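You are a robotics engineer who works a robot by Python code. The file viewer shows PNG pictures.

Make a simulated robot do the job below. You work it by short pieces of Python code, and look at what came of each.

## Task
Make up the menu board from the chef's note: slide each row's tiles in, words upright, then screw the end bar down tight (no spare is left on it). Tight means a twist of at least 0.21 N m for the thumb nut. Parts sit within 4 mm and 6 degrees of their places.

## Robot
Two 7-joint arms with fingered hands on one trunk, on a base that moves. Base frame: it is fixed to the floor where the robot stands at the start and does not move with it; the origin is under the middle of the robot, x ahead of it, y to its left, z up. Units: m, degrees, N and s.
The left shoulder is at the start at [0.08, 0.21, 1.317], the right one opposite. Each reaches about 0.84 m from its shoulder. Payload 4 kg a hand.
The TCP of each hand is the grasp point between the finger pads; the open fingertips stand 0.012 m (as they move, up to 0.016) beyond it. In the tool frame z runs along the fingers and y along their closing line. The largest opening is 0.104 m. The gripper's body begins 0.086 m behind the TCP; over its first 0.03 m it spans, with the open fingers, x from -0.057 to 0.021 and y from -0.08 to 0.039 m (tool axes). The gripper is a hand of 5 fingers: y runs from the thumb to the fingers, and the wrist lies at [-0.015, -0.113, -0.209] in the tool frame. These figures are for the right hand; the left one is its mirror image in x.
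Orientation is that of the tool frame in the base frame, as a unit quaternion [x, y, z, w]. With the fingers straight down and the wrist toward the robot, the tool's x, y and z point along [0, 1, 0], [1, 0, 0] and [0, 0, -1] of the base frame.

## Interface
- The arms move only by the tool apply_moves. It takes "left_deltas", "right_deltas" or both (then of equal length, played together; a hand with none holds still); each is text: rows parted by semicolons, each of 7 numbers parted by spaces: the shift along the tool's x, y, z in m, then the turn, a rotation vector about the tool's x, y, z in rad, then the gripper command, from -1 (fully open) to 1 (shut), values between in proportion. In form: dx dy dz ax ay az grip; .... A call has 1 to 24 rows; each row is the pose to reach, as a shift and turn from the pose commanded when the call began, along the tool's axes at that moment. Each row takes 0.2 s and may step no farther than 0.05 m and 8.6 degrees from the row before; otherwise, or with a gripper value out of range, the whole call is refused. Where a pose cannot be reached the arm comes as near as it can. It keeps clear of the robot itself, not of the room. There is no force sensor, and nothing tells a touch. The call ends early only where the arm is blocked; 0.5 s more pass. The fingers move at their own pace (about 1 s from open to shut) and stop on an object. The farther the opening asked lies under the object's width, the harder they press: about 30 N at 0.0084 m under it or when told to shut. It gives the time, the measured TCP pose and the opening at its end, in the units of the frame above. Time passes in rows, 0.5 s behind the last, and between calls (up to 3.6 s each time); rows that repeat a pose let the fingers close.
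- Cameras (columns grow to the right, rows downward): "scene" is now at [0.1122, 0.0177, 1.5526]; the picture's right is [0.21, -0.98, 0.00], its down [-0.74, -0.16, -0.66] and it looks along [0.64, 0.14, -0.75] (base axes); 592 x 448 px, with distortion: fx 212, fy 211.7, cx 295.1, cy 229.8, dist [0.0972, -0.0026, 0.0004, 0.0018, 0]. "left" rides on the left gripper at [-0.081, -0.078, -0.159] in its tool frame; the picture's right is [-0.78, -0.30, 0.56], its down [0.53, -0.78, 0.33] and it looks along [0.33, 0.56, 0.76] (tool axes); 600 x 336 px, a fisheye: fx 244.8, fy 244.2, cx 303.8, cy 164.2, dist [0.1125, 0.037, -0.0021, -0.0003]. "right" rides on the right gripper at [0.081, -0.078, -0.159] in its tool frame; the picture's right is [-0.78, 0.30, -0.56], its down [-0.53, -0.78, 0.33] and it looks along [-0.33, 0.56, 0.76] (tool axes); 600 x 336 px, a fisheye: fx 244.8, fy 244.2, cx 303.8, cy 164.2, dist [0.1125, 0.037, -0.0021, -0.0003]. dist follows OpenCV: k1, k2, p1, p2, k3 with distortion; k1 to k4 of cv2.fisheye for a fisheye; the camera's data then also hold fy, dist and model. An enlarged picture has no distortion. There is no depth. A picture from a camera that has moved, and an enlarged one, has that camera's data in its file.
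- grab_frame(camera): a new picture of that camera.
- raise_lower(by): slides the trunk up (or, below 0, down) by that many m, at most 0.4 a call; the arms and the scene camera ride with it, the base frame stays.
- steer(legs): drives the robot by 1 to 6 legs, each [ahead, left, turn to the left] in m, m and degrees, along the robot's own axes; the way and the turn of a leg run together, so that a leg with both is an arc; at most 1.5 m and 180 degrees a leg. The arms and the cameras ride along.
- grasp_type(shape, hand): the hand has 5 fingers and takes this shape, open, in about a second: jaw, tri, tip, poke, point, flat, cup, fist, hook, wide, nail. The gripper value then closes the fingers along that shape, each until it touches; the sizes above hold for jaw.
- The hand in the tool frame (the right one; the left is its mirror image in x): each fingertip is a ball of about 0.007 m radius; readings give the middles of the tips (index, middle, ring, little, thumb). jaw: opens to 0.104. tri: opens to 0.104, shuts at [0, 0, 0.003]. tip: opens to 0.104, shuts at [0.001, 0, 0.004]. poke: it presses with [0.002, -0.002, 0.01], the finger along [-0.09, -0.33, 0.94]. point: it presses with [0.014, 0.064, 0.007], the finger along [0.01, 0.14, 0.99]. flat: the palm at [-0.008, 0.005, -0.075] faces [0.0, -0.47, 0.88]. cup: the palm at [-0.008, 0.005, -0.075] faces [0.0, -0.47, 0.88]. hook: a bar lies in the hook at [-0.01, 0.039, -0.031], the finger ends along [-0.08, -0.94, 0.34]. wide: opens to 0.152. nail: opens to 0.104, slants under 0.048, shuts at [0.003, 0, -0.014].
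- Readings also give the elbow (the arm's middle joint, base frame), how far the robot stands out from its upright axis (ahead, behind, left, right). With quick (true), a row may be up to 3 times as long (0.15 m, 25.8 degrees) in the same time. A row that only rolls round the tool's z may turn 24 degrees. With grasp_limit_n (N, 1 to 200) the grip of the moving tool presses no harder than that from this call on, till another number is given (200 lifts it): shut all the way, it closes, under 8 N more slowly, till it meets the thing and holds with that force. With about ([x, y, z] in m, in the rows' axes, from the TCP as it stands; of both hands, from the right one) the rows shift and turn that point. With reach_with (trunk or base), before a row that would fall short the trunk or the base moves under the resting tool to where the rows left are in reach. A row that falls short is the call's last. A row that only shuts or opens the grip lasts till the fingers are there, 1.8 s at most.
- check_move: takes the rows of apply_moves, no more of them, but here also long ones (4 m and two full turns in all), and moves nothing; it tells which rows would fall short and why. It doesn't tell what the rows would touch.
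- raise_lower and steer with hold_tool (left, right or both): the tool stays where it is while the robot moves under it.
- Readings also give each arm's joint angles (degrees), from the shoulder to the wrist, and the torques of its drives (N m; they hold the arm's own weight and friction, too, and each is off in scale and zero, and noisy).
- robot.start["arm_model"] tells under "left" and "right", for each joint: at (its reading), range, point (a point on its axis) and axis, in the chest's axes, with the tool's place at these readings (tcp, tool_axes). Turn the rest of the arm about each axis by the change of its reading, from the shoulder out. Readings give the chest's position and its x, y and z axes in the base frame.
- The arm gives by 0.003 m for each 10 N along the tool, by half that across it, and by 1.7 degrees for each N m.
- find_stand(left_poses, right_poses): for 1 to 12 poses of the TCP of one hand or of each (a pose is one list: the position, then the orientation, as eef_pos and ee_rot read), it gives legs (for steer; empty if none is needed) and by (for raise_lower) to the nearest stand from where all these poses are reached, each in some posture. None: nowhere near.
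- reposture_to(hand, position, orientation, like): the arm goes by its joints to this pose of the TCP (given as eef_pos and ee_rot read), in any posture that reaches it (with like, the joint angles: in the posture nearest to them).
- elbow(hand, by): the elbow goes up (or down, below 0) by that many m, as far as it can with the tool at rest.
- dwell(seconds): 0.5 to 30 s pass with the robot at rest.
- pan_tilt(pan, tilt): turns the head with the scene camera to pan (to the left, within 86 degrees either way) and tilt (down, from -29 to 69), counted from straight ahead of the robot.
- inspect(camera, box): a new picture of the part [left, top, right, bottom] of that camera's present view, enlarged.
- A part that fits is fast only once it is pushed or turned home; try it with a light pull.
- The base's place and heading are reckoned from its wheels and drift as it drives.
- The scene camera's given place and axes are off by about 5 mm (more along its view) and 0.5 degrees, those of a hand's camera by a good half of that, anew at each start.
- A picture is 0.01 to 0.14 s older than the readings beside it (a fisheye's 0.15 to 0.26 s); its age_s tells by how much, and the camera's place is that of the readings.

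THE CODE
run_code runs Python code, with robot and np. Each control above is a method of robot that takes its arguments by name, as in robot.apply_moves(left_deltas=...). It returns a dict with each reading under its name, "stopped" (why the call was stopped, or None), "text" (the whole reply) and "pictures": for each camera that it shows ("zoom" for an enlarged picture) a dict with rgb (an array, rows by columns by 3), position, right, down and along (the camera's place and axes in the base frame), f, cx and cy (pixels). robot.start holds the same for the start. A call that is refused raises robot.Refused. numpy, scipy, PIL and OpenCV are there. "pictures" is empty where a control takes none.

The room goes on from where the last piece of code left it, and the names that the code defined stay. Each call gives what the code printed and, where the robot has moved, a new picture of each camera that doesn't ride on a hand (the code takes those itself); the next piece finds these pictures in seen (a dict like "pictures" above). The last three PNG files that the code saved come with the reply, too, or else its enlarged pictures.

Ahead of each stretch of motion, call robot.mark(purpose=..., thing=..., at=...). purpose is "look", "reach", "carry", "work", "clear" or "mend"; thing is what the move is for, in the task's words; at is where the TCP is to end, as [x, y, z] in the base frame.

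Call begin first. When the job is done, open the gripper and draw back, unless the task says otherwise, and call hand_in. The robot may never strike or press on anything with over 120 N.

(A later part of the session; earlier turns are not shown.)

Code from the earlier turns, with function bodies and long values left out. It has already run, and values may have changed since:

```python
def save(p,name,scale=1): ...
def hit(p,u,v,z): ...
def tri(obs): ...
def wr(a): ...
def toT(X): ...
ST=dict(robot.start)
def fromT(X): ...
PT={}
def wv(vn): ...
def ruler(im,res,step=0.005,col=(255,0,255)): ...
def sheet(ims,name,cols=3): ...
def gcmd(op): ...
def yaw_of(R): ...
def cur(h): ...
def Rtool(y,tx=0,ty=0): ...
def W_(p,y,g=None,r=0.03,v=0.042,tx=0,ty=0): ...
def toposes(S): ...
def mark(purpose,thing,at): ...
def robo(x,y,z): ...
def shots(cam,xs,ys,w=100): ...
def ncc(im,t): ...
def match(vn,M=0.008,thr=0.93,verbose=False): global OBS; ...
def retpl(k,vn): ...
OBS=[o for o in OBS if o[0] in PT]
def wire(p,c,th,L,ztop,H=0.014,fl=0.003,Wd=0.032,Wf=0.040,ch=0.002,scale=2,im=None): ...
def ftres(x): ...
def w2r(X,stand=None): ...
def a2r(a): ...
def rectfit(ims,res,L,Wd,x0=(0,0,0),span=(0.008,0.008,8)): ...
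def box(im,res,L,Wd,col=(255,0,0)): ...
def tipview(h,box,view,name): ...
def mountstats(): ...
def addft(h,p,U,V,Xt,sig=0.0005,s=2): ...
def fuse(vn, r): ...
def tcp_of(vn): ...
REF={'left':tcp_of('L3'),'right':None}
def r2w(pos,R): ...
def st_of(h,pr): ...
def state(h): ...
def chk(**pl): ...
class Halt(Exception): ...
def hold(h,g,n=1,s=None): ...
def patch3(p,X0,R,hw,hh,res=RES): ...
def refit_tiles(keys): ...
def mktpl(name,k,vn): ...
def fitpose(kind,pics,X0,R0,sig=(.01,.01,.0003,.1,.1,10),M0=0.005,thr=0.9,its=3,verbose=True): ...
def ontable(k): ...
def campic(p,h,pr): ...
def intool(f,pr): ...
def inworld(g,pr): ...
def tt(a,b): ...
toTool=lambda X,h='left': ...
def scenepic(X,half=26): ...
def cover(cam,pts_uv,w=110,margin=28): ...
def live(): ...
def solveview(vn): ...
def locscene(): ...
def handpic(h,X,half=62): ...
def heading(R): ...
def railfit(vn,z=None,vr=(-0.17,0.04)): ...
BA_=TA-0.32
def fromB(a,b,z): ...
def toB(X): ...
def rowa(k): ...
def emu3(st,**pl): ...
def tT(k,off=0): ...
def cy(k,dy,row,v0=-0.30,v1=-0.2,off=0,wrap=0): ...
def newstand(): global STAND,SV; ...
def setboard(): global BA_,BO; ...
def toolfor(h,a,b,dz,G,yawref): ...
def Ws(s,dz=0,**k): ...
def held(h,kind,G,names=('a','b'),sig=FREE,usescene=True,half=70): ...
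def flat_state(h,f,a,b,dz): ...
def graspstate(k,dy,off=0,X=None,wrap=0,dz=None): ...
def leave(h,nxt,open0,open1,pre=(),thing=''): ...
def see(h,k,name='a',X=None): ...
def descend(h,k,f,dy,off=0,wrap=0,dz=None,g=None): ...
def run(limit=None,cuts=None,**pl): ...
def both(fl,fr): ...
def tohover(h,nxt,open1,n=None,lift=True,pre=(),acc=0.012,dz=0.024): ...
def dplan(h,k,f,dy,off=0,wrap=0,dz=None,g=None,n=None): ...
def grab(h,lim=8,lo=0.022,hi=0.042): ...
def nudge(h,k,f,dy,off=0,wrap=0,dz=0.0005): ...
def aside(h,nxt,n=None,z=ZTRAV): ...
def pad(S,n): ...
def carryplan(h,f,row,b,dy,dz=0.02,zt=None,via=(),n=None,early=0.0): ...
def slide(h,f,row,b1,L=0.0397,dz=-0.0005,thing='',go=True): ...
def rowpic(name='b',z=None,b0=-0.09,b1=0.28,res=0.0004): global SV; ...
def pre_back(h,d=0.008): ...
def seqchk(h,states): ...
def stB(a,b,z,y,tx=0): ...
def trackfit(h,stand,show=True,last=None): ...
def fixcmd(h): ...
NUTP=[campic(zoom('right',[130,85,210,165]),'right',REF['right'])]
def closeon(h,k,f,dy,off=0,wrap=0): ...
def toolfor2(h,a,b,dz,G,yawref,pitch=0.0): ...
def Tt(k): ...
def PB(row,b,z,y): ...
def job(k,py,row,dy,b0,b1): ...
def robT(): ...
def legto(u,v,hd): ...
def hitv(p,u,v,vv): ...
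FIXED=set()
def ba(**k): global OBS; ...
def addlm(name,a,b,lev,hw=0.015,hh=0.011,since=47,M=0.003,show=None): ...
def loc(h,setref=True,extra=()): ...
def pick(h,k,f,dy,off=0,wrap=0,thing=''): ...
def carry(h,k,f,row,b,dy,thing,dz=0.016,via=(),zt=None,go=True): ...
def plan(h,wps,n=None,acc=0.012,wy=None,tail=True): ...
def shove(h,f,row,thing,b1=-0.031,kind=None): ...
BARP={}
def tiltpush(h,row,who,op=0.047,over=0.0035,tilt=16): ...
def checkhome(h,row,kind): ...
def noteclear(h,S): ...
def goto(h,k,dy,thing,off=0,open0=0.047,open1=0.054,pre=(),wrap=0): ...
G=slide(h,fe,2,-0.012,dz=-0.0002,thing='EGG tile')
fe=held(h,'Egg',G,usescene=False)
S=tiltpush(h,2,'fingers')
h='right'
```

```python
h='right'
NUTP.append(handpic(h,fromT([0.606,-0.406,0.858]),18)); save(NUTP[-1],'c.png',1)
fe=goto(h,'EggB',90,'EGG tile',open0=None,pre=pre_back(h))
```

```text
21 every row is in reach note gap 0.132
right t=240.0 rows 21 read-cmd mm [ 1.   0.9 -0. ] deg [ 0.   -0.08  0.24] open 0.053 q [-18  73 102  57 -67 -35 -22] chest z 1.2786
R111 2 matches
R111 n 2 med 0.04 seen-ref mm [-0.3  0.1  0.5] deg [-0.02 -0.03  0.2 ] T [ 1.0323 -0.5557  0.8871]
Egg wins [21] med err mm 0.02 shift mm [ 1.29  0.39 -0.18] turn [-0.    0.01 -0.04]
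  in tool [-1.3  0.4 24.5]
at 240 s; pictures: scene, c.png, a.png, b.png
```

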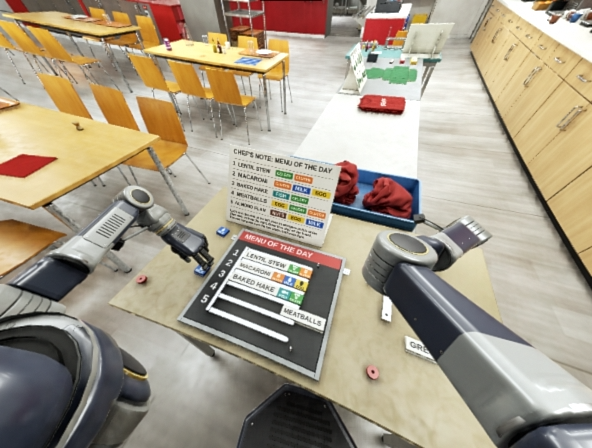

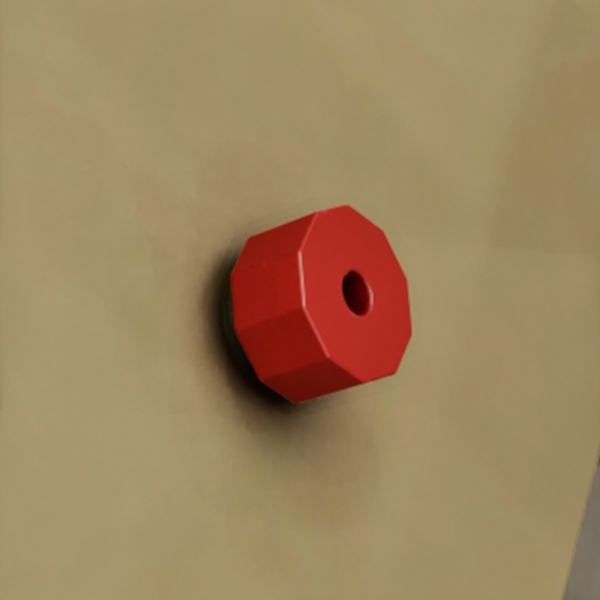

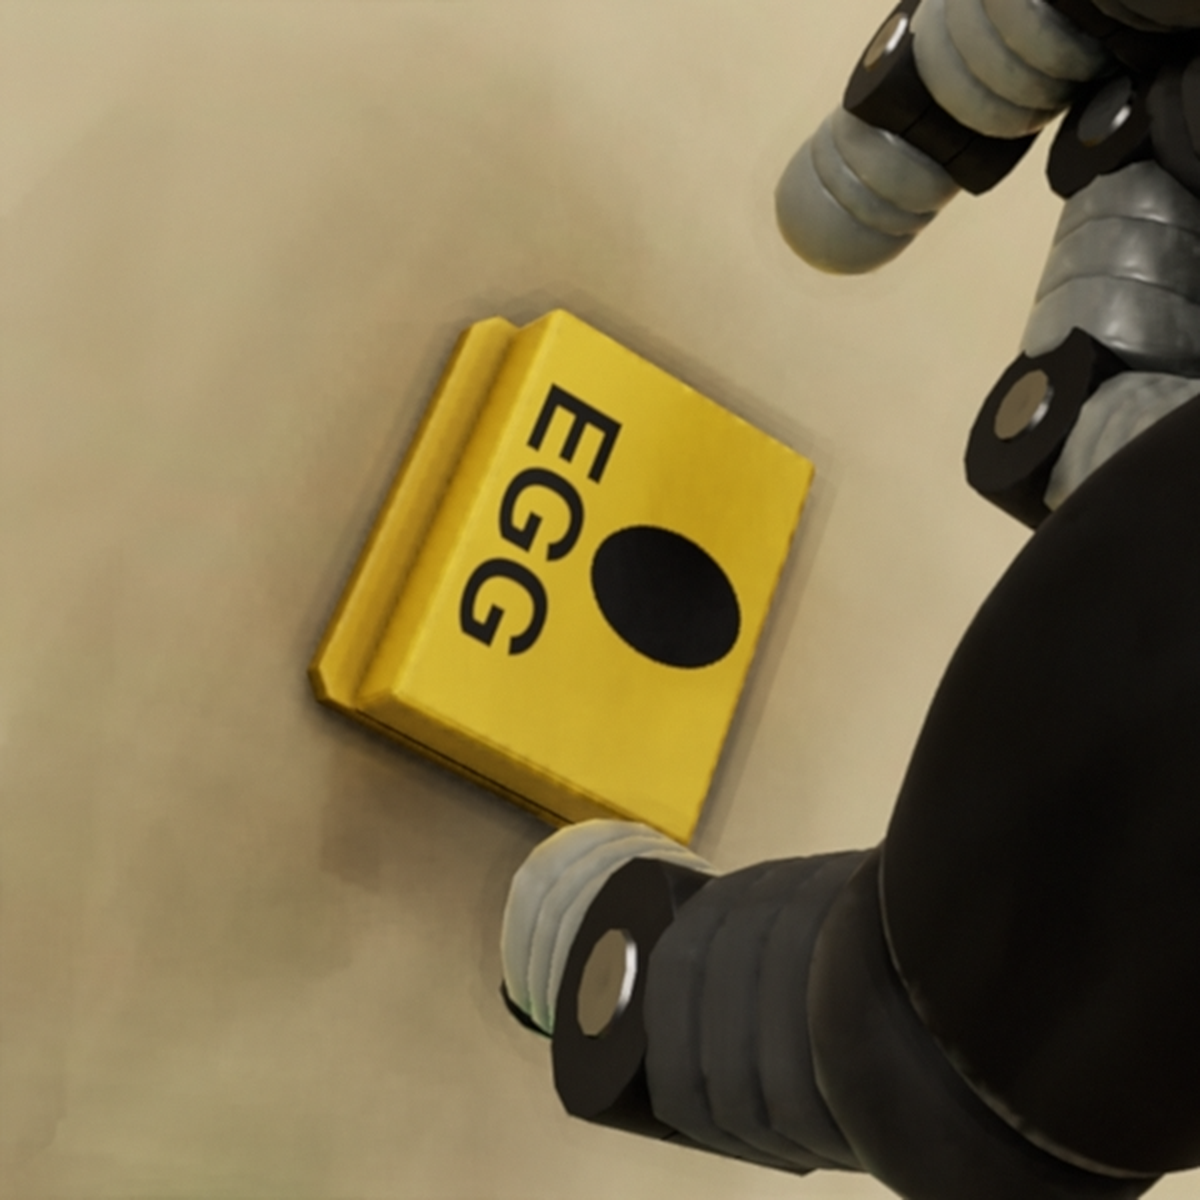

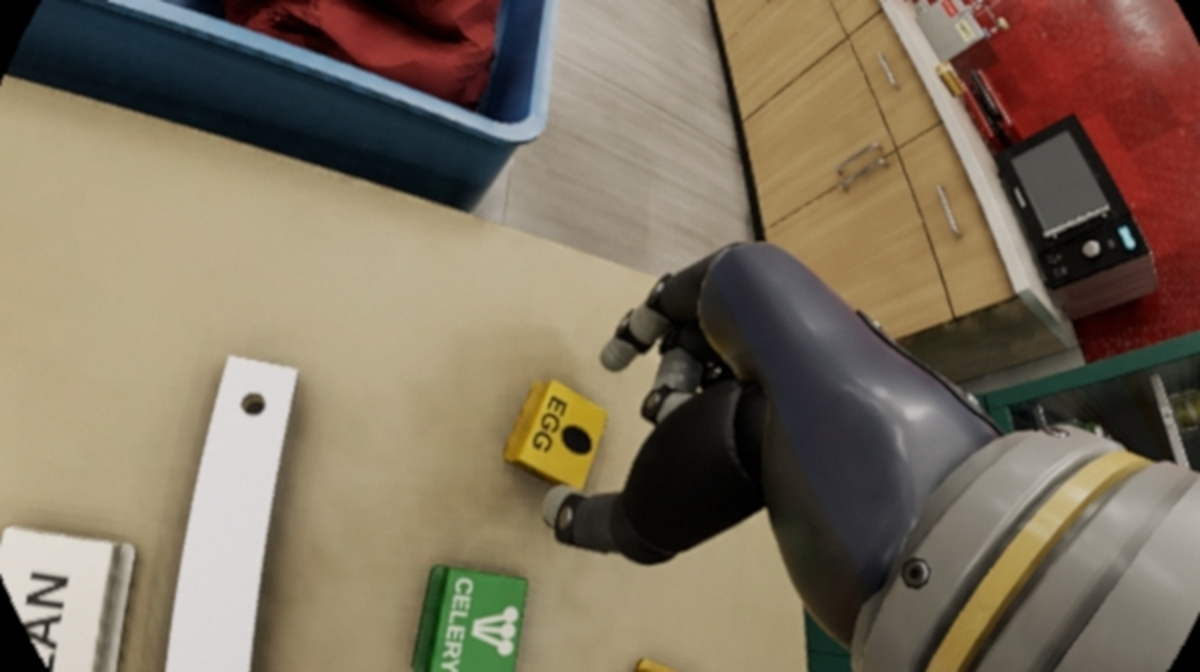

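```python
h='right'
BARP['R_far2']=handpic(h,fromT([1.03,-0.435,0.864]),35); save(BARP['R_far2'],'c.png',1)
fe=pick(h,'EggB',fe,90,thing='EGG tile')
assert 0.031<ST['right_opening']<0.039
fe=carry(h,'EggB',fe,4,-0.127,90,'EGG tile')
```

```text
right t=241.6 rows 6 read-cmd mm [ 2.   0.4 -0.9] deg [ 0.04 -0.08  0.24] open 0.053 q [-16  70 102  53 -67 -33 -21] chest z 1.2786
R112 1 matches
R112 n 1 med 0.02 seen-ref mm [ 0.3  0.4 -0.9] deg [ 0.08 -0.04  0.14] T [ 1.0329 -0.557   0.8623]
Egg wins [21] med err mm 0.02 shift mm [ 0.76  0.05 -0.03] turn [0.   0.   0.02]
  in tool [-0.8  0.1  1.1]
right t=243.6 rows 4 read-cmd mm [ 2.1  0.4 -0.7] deg [ 0.04 -0.08  0.24] open 0.0344 q [-16  70 102  53 -67 -33 -21] chest z 1.2786
[-0.0002, 0.0232, 0.0042] [0.0001, -0.0268, 0.0031]
R113 0 matches
R113 n 0 med 9.00 seen-ref mm [ 1.5 -0.5  0.2] deg [ 0.07 -0.1   0.12] T [ 1.0337 -0.5581  0.8633]
Egg wins [21] med err mm 0.01 shift mm [-0.29 -0.28  0.43] turn [-0.48 -0.   -0.12]
  board mm [ 323.5 -369.4  -13.8] rot [  -0.32    0.46 -110.98] in tool [-0.5 -0.2  0.7]
21 every row is in reach
right t=248.1 rows 21 read-cmd mm [ 1.3  0.5 -1.5] deg [0.07 0.01 0.02] open 0.0341 q [ -75   62  117  112  -25 -104 -129] chest z 1.2795
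R114 14 matches
R114 n 14 med 0.09 seen-ref mm [ 1.9 -1.6  0.3] deg [0.15 0.02 0.07] T [ 0.6645 -0.3153  0.8938]
Egg wins [20] med err mm 0.03 shift mm [-0.29 -0.08  0.55] turn [-0.34  0.22 -0.44]
  board mm [ -45.1 -129.2   16.8] rot [-0.36  0.29 -0.3 ] in tool [-0.2 -0.3  0.6]
0.0341
at 248 s; pictures: scene, c.png, a.png, b.png
```

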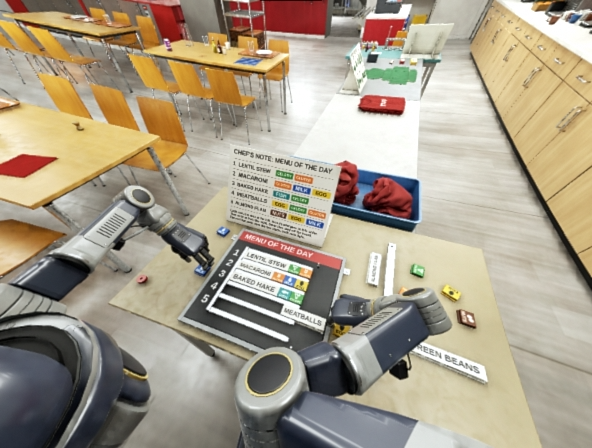

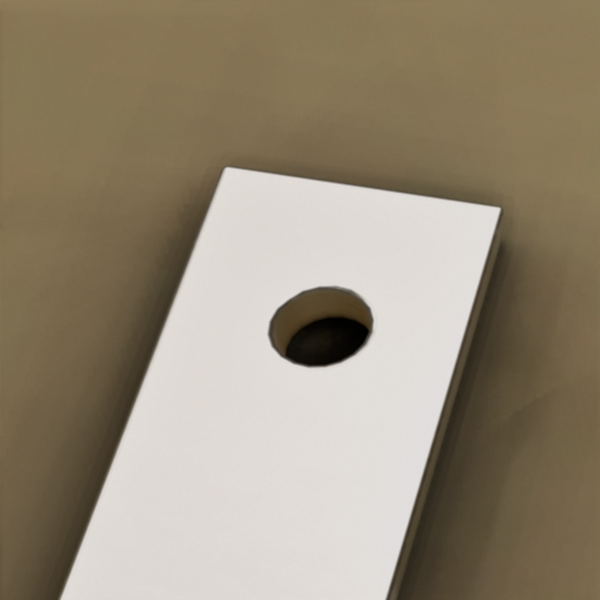

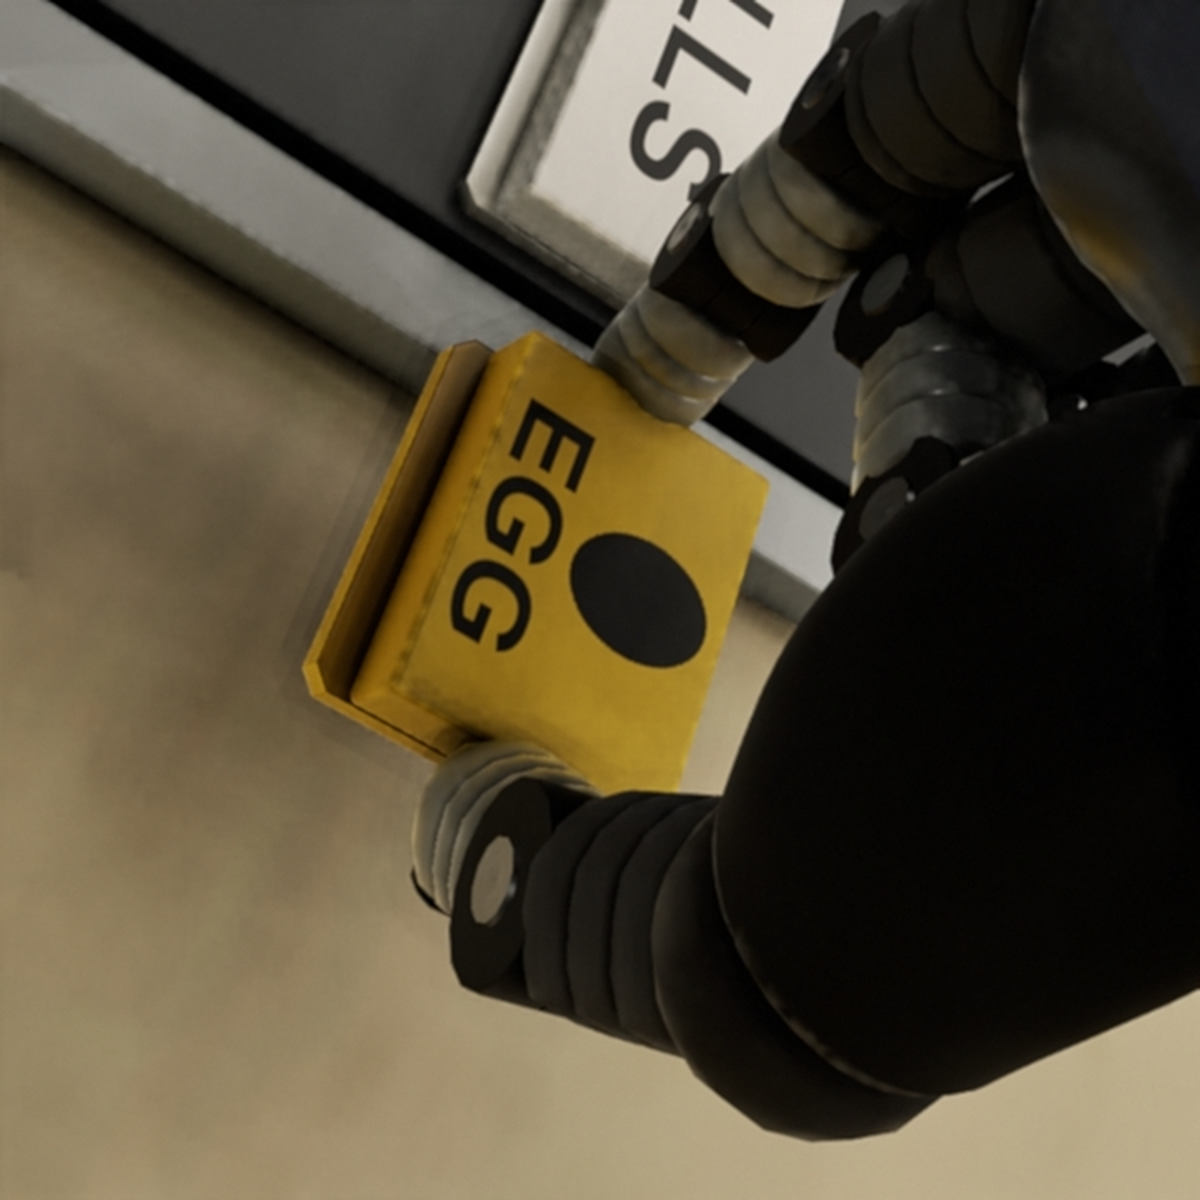

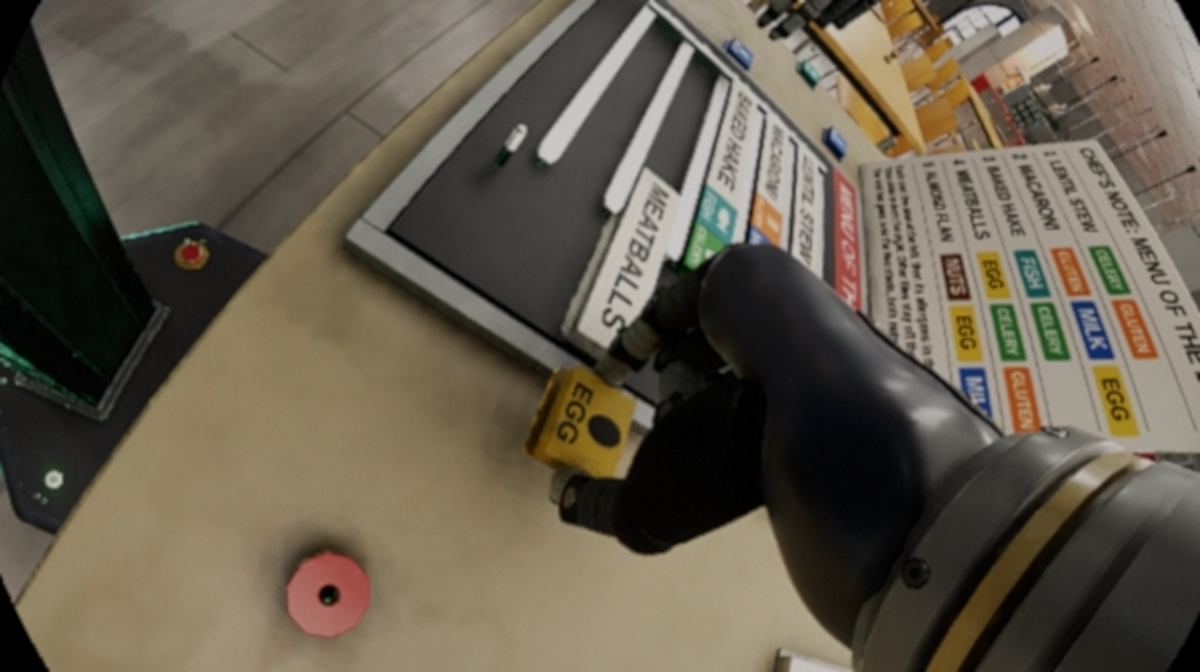

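```python
h='right'
fe=shove(h,fe,4,'EGG tile',kind='Egg')
d=toB(fe[0]); assert abs(d[0]-rowa(4))<0.004 and abs(wr(heading(fe[1])-BA_))<4
G=slide(h,fe,4,0.018,dz=-0.0002,thing='EGG tile')
fe=held(h,'Egg',G,usescene=False); print(ST['right_opening'],ST['right_joint torques'])
```

```text
12 every row is in reach
right t=250.9 rows 12 read-cmd mm [-0.8  1.3 -0.5] deg [-0.38 -0.01 -0.05] open 0.0349 q [ -85   68  117  103  -26  -86 -118] chest z 1.2796
R115 9 matches
R115 n 9 med 0.11 seen-ref mm [-0.5  0.  -0.3] deg [-0.32  0.03  0.03] T [ 0.6635 -0.2169  0.8787]
Egg wins [21] med err mm 0.02 shift mm [ 0.47 -0.63  0.1 ] turn [ 0.65 -0.3   0.03]
  board mm [-46.1 -31.4   1.8] rot [ 0.26  0.02 -0.29] in tool [-0.6 -0.9  0.5]
8 every row is in reach
right t=252.6 rows 8 read-cmd mm [ 0.4  0.6 -0.2] deg [0.23 0.17 0.07] open 0.0339 q [ -87   70  115   96  -29  -80 -112] chest z 1.28
R116 5 matches
R116 n 5 med 0.08 seen-ref mm [-0.  -0.4  0.3] deg [0.26 0.06 0.08] T [ 0.6636 -0.1678  0.8769]
Egg wins [21] med err mm 0.02 shift mm [0.13 0.27 0.09] turn [-0.16  0.05  2.  ]
  board mm [-46.1  17.9   0.2] rot [0.03 0.15 2.26] in tool [-0.8 -0.7  0.4]
0.0339 [0.55, 11.12, -2.92, 0.77, 0.97, -0.15, -0.04]
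at 253 s; pictures: scene, a.png
```

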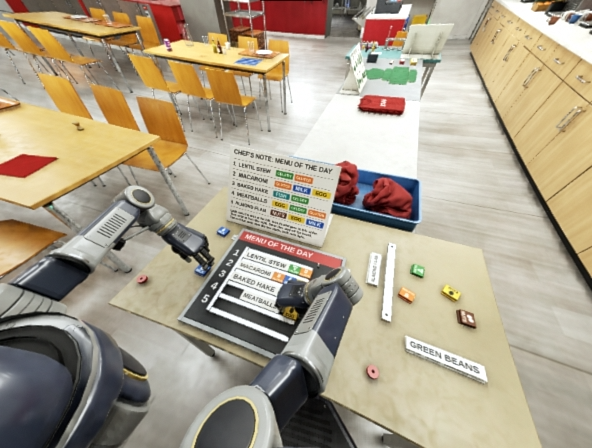

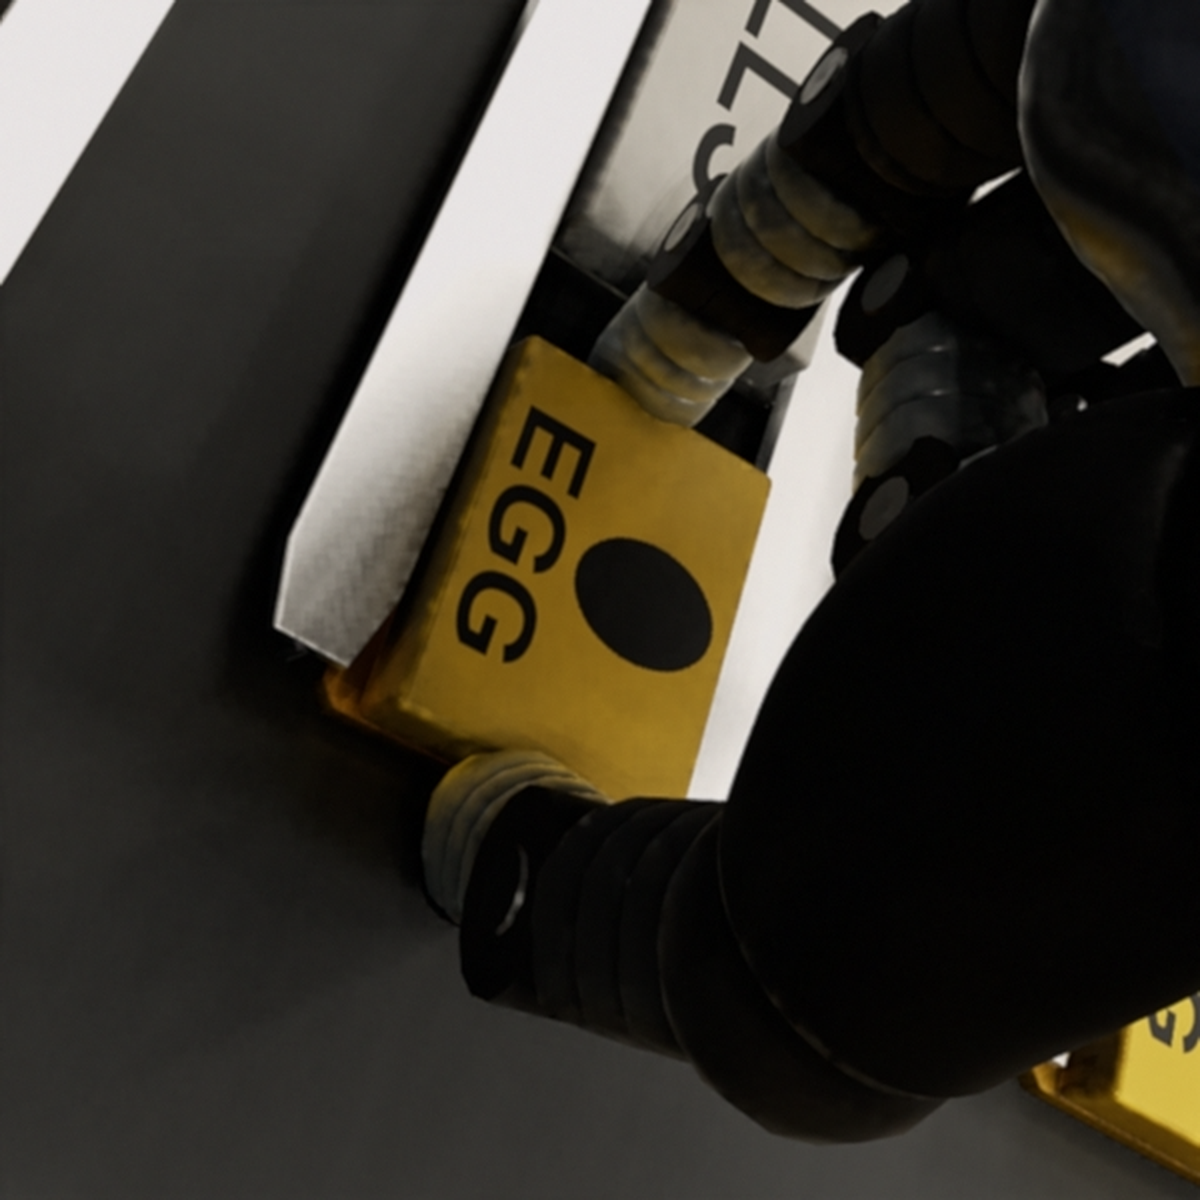

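```python
h='right'
fc=goto(h,'CelB',90,'CELERY tile')
g=intool(fc,REF[h])[0]; assert np.abs(g[:2]).max()<0.004
fc=pick(h,'CelB',fc,90,thing='CELERY tile')
assert 0.031<ST['right_opening']<0.039
fc=carry(h,'CelB',fc,4,-0.042,90,'CELERY tile')
```

```text
21 every row is in reach note gap 0.151
right t=257.8 rows 21 read-cmd mm [-0.   2.4 -0.6] deg [ 0.27  0.25 -0.06] open 0.0529 q [-30  75 111  80 -44 -42 -59] chest z 1.2782
R117 5 matches
R117 n 5 med 0.05 seen-ref mm [-1.6  2.1  1.9] deg [ 0.25  0.13 -0.02] T [ 0.9545 -0.5186  0.8885]
Cel wins [30] med err mm 0.01 shift mm [0.39 0.28 0.02] turn [0.   0.   0.07]
  in tool [-2.8  1.5 26.2]
right t=259.2 rows 6 read-cmd mm [ 1.3 -0.1 -1. ] deg [-0.37 -0.25  0.06] open 0.0536 q [-29  71 111  77 -40 -40 -60] chest z 1.2782
R118 5 matches
R118 n 5 med 0.03 seen-ref mm [ 1.2  0.2 -0.9] deg [-0.3  -0.33  0.19] T [ 0.9567 -0.5218  0.8624]
Cel wins [30] med err mm 0.02 shift mm [0.08 0.   0.02] turn [ 0.    0.01 -0.05]
  in tool [-0.1 -1.2  0.1]
right t=260.7 rows 5 read-cmd mm [ 0.7 -0.5 -1.4] deg [-0.07  0.08 -0.13] open 0.0359 q [-30  71 111  77 -40 -41 -60] chest z 1.2782
[0.0005, 0.0236, 0.0037] [-0.0002, -0.027, 0.002]
R119 3 matches
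R119 n 3 med 0.04 seen-ref mm [-0.6  0.4 -0.6] deg [ 0.03  0.04 -0.03] T [ 0.955  -0.5211  0.8628]
Cel wins [30] med err mm 0.02 shift mm [0.45 0.8  0.43] turn [ 0.02  0.07 -0.14]
  board mm [ 247.1 -333.8  -14.2] rot [  0.04   0.05 -98.13] in tool [-0.4  0.8  0.6]
19 every row is in reach
right t=264.6 rows 19 read-cmd mm [ 1.5 -0.5 -1.3] deg [ 0.   -0.16 -0.13] open 0.0339 q [ -84   70  116  106  -28  -89 -119] chest z 1.2783
R120 8 matches
R120 n 8 med 0.11 seen-ref mm [ 1.2 -1.   0. ] deg [-0.08 -0.07 -0.06] T [ 0.6645 -0.2305  0.8934]
Cel wins [30] med err mm 0.01 shift mm [-0.18 -0.63  0.75] turn [ 0.1  -0.21 -0.24]
  board mm [-45.4 -44.   16.8] rot [ 0.17 -0.27 -0.32] in tool [-0.3  0.2  0.3]
0.0339
at 265 s; pictures: scene, a.png, b.png
```

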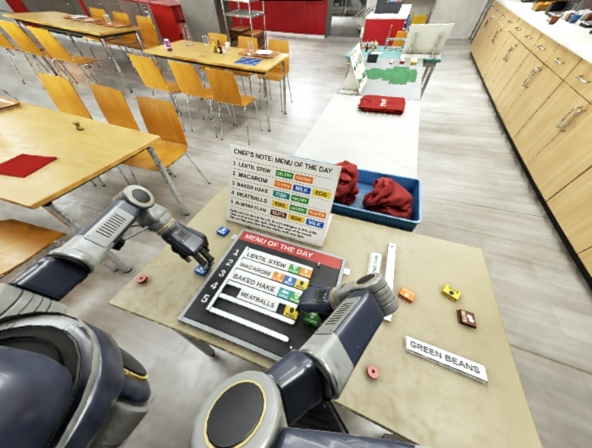

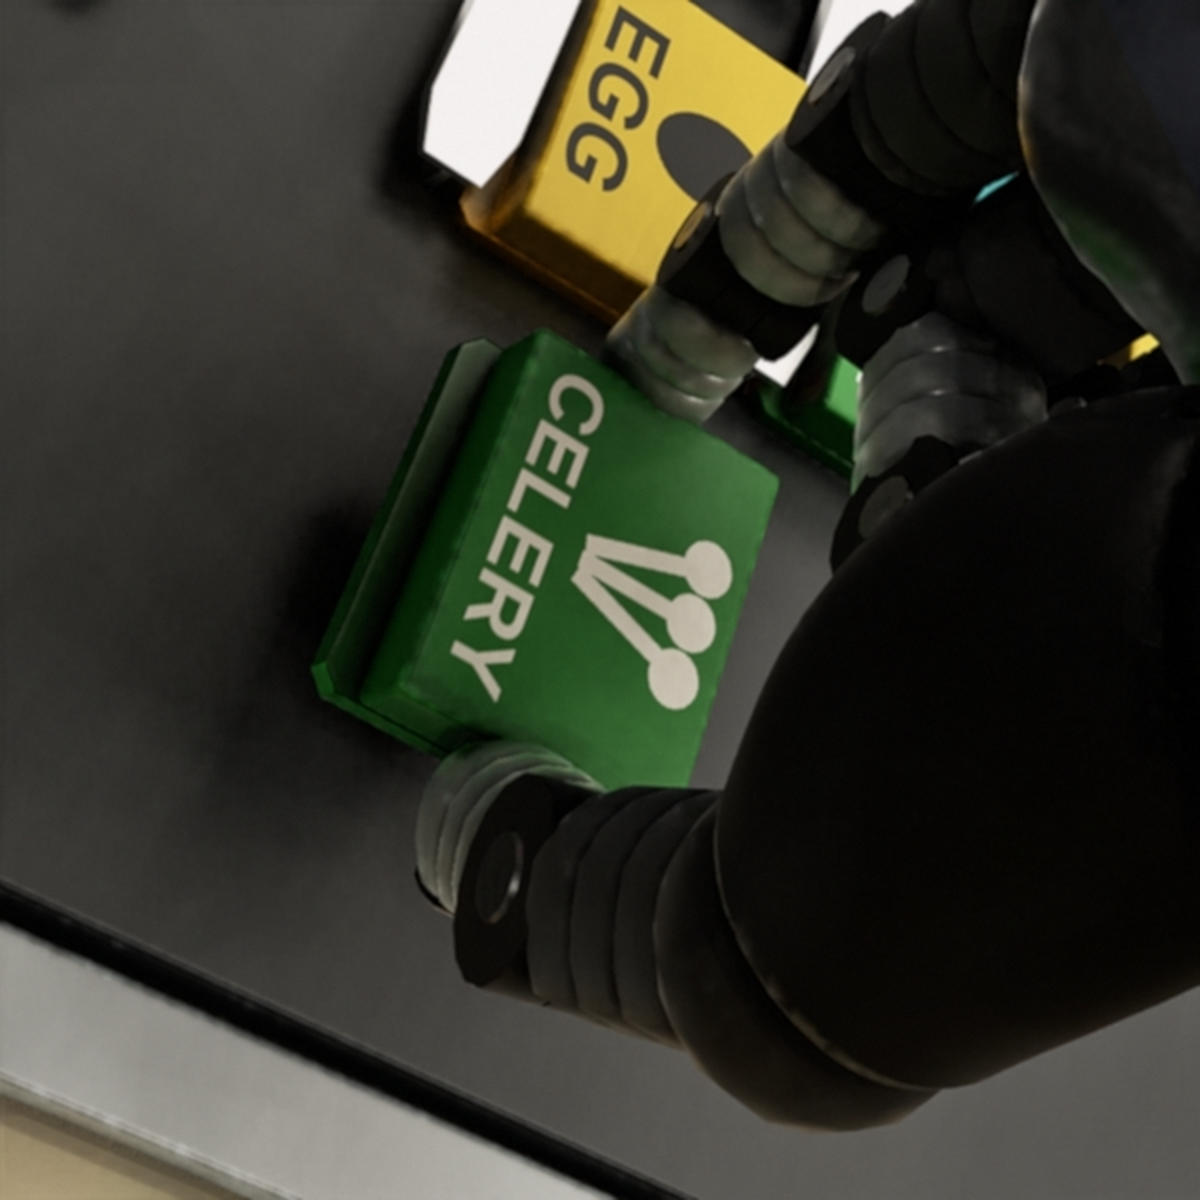

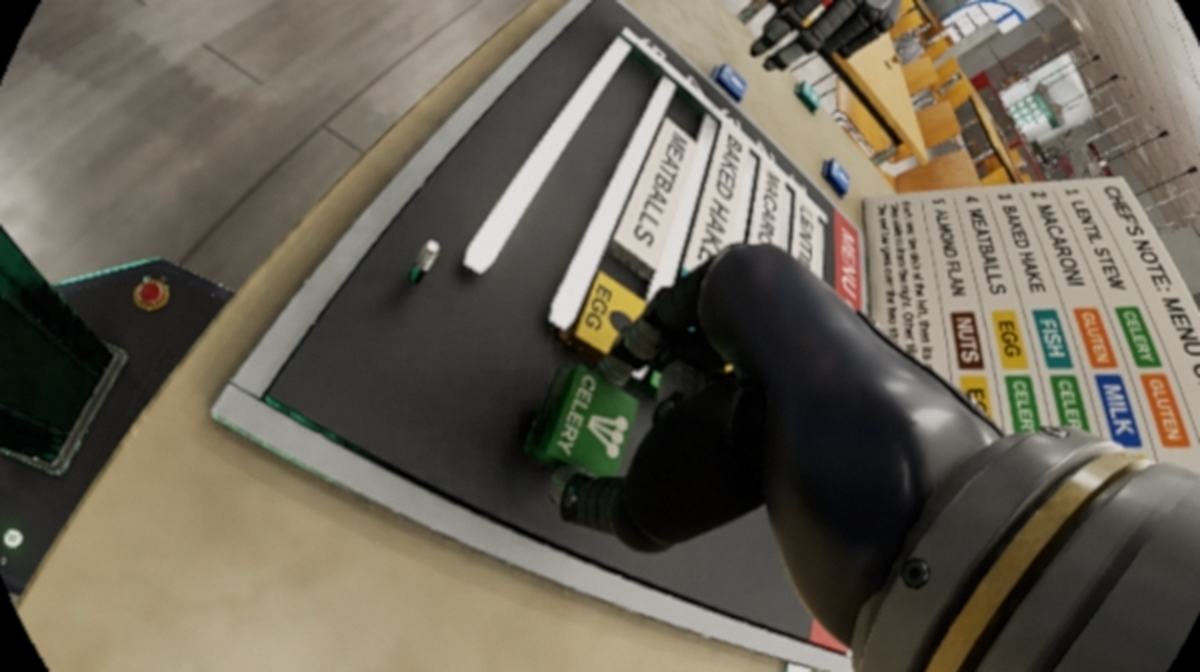

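```python
h='right'
G=slide(h,fc,4,0.018,dz=-0.0002,thing='CELERY tile')
fc=held(h,'Cel',G,usescene=False); print(ST['right_opening'],ST['right_joint torques'])
Sf,Rf,Sn,Rf2=BARP['S_far'],BARP['R_far'],BARP['S_near'],BARP['R_far2']
c1=tri([(Sf,863-600,185),(Rf,372,717-450),(Rf2,225,167)]); c2=tri([(Sf,967-600,211),(Rf,417,861-450),(Rf2,501,207)]); hf=tri([(Sf,910-600,245),(Rf,292,761-450),(Rf2,321,326)])
for c in (c1,c2,hf): print(toT(c[0]),c[1])
zb=np.mean([c1[0][2],c2[0][2],hf[0][2]])
for u,v in ((230,310),(346,349),(294,263)): print(toT(hit(Sn,u,v,zb)))
print('bottom',toT(hit(Rf,377,935-450,0.85)),toT(hit(Sn,212,331,0.85)),toT(hit(Sn,326,371,0.85)))
print('hole dia',np.linalg.norm(hit(Rf2,268,333,zb)-hit(Rf2,374,320,zb)))
```

```text
11 every row is in reach
right t=267.0 rows 11 read-cmd mm [-0.5  0.3 -0.2] deg [ 0.1   0.03 -0.06] open 0.0331 q [ -87   72  116   97  -30  -79 -112] chest z 1.2788
R121 5 matches
R121 n 5 med 0.07 seen-ref mm [-0.9 -1.6  0.3] deg [0.09 0.06 0.05] T [ 0.6627 -0.1697  0.8768]
Cel wins [30] med err mm 0.02 shift mm [ 0.47 -0.52 -0.  ] turn [0.08 0.3  0.95]
  board mm [-47.   16.3   0.1] rot [0.19 0.09 1.04] in tool [-0.7 -0.4  0.3]
0.0331 [1.03, 10.89, -3.33, 0.1, 0.78, -0.35, 0.01]
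[ 1.0411 -0.4236  0.8641] [0.0003, 0.0003, 0.0002]
[ 1.041  -0.447   0.8642] [0.0001, 0.0, 0.0001]
[ 1.0263 -0.4351  0.8641] [0.0002, 0.0001, 0.0002]
[ 0.7457 -0.4205  0.8641]
[ 0.7456 -0.4439  0.8641]
[ 0.7603 -0.4323  0.8641]
bottom [ 1.0415 -0.4464  0.85  ] [ 0.7463 -0.4208  0.85  ] [ 0.746  -0.4443  0.85  ]
hole dia 0.008204474525265796
at 267 s; pictures: scene, a.png
```

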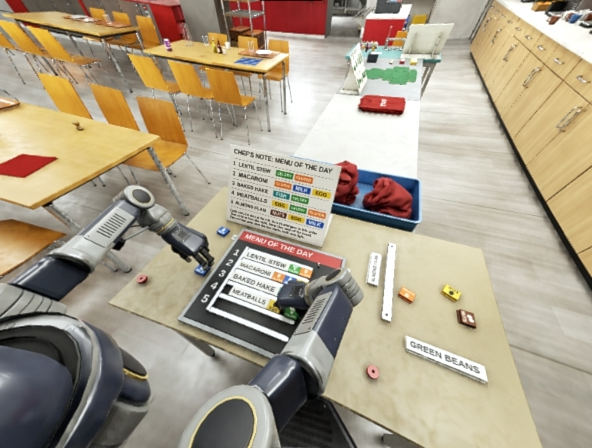

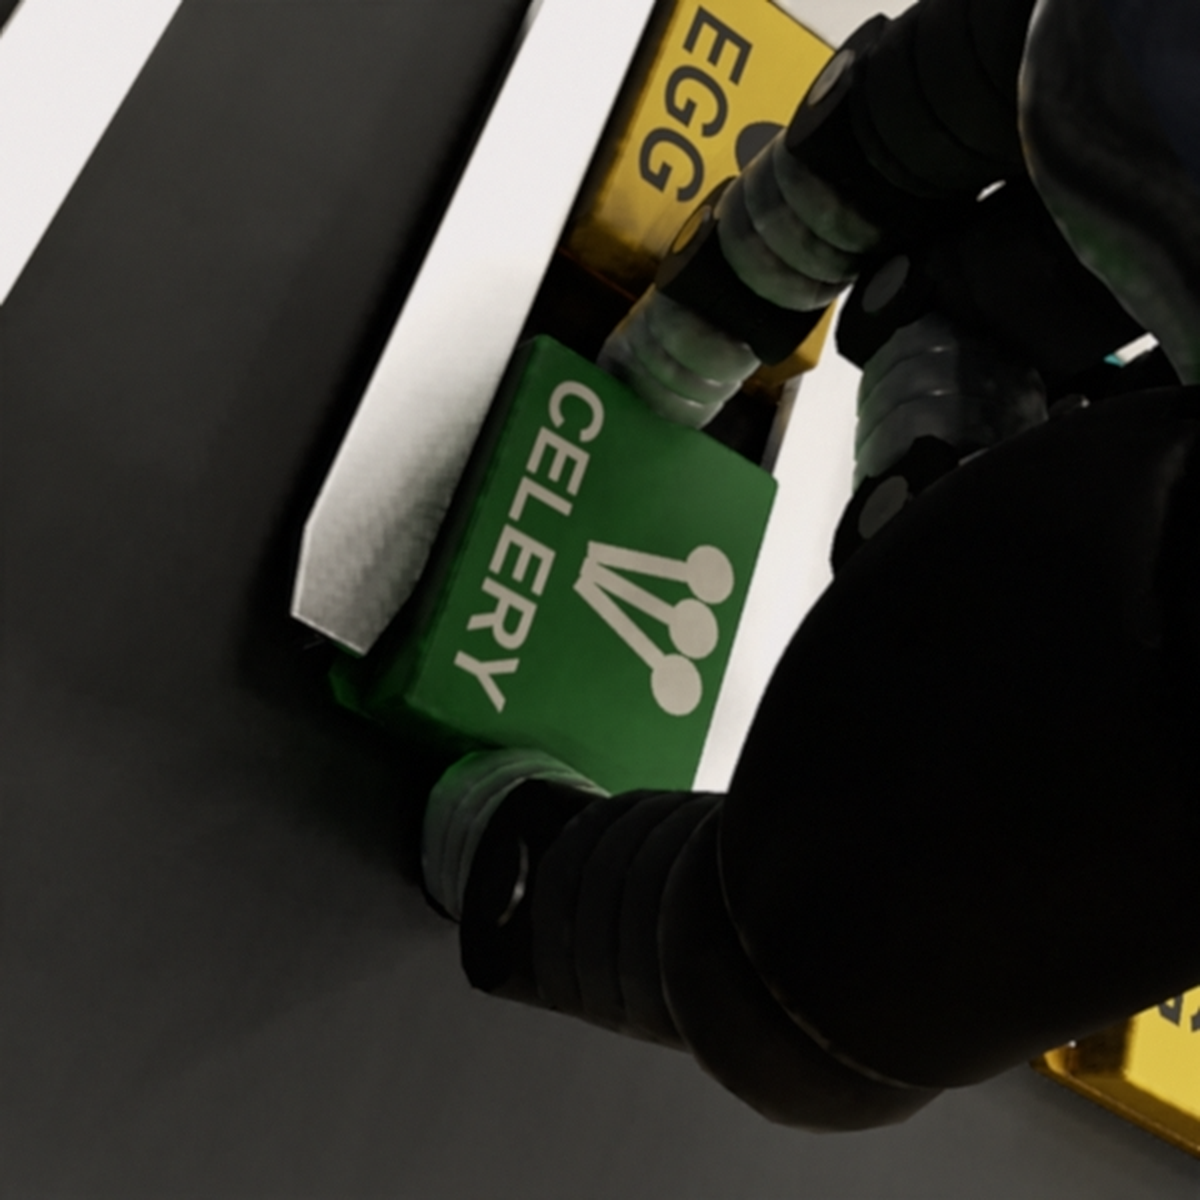

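```python
h='right'
fg=goto(h,'GluB',-90,'GLUTEN tile',open1=0.048)
print(ST['right_fingertips'])
```

```text
18 every row is in reach note gap 0.173
right t=271.6 rows 18 read-cmd mm [ 0.7  2.  -1.3] deg [0.02 0.11 0.12] open 0.048 q [ -21   63   97   79  -34 -101 -125] chest z 1.278
R122 3 matches
R122 n 3 med 0.08 seen-ref mm [0.3 1.3 0. ] deg [-0.12  0.08  0.12] T [ 0.8518 -0.4867  0.8866]
Glu wins [27] med err mm 0.01 shift mm [-0.33  0.35 -0.03] turn [ 0.   -0.    0.19]
  in tool [-0.1 -1.6 24.3]
[[0.0002, 0.0307, 0.0035], [-0.0093, -0.0038, -0.0469], [-0.0248, -0.0068, -0.0556], [-0.0365, -0.0085, -0.0623], [-0.0002, -0.0316, 0.0029]]
at 272 s; pictures: scene, a.png, b.png
```

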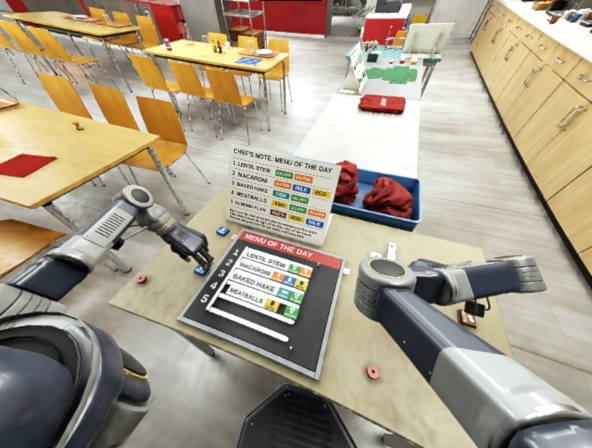

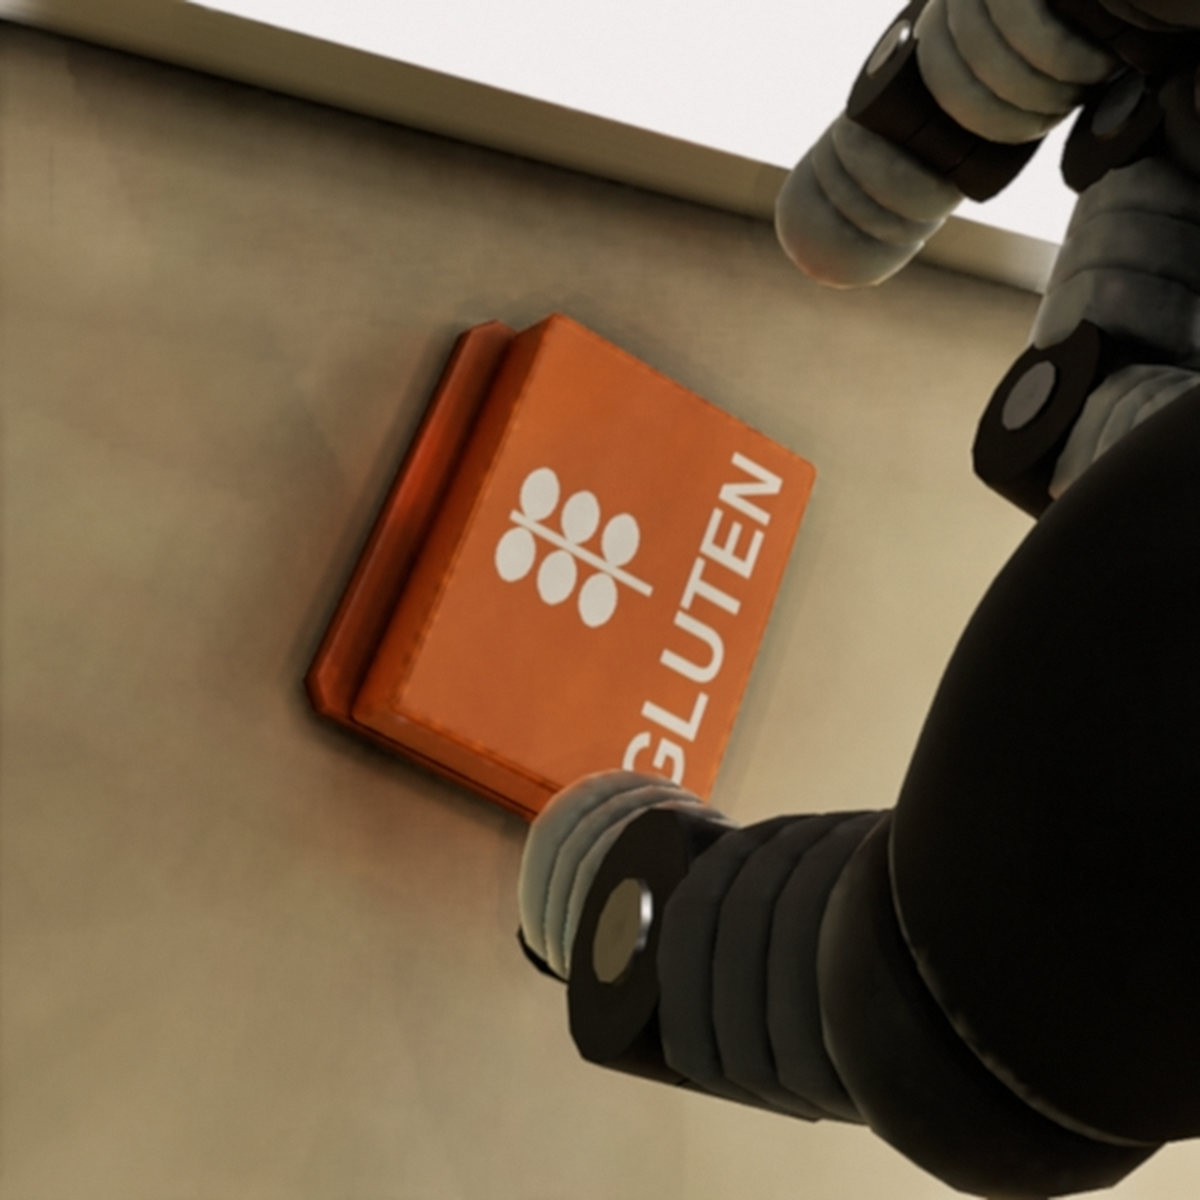

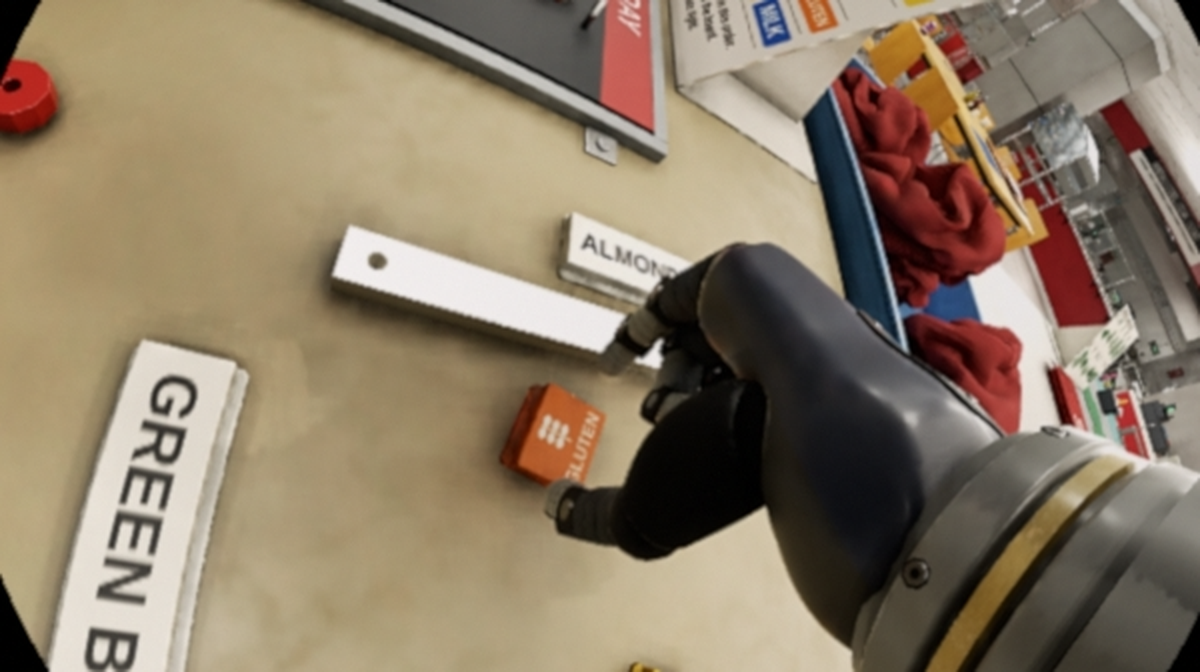

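```python
h='right'
fg=pick(h,'GluB',fg,-90,thing='GLUTEN tile')
S=carry(h,'GluB',fg,4,-0.050,-90,'GLUTEN tile',go=False)
tail=[stB(rowa(4),-0.05,0.877,-90),stB(rowa(4),-0.012,0.877,-90),stB(rowa(4),-0.012,0.886,-90,16),stB(rowa(4),0.023,0.886,-90,16),stB(rowa(4),0.015,0.92,-90)]
idx=np.linspace(0,len(S)-1,18).round().astype(int); print(seqchk(h,list(S[idx])+tail))
```

```text
right t=273.1 rows 6 read-cmd mm [ 0.1  0.7 -1.8] deg [ 0.29 -0.11 -0.34] open 0.048 q [ -21   61   99   76  -33  -98 -127] chest z 1.279
R123 3 matches
R123 n 3 med 0.03 seen-ref mm [ 0.8 -0.2 -0.2] deg [ 0.19 -0.14 -0.42] T [ 0.8521 -0.4887  0.8631]
Glu wins [29] med err mm 0.01 shift mm [-0.01 -0.07  0.06] turn [-0.    0.01  0.02]
  in tool [0.8 0.3 0.7]
right t=274.6 rows 4 read-cmd mm [-0.7  1.  -1.5] deg [0.1  0.03 0.07] open 0.0362 q [ -21   61   99   76  -33  -98 -127] chest z 1.279
[-0.0001, 0.0251, 0.004] [-0.0003, -0.0262, 0.0031]
R124 2 matches
R124 n 2 med 0.02 seen-ref mm [-1.  -0.  -0.4] deg [ 0.01 -0.    0.03] T [ 0.8511 -0.4884  0.8626]
Glu wins [28] med err mm 0.01 shift mm [-1.27 -0.7   0.24] turn [0.01 0.03 0.42]
  board mm [ 144.  -300.6  -13.8] rot [ -0.04   0.01 162.14] in tool [-0.4  1.   0.5]
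26 every row is in reach
every row is in reach
at 275 s; pictures: scene, a.png
```

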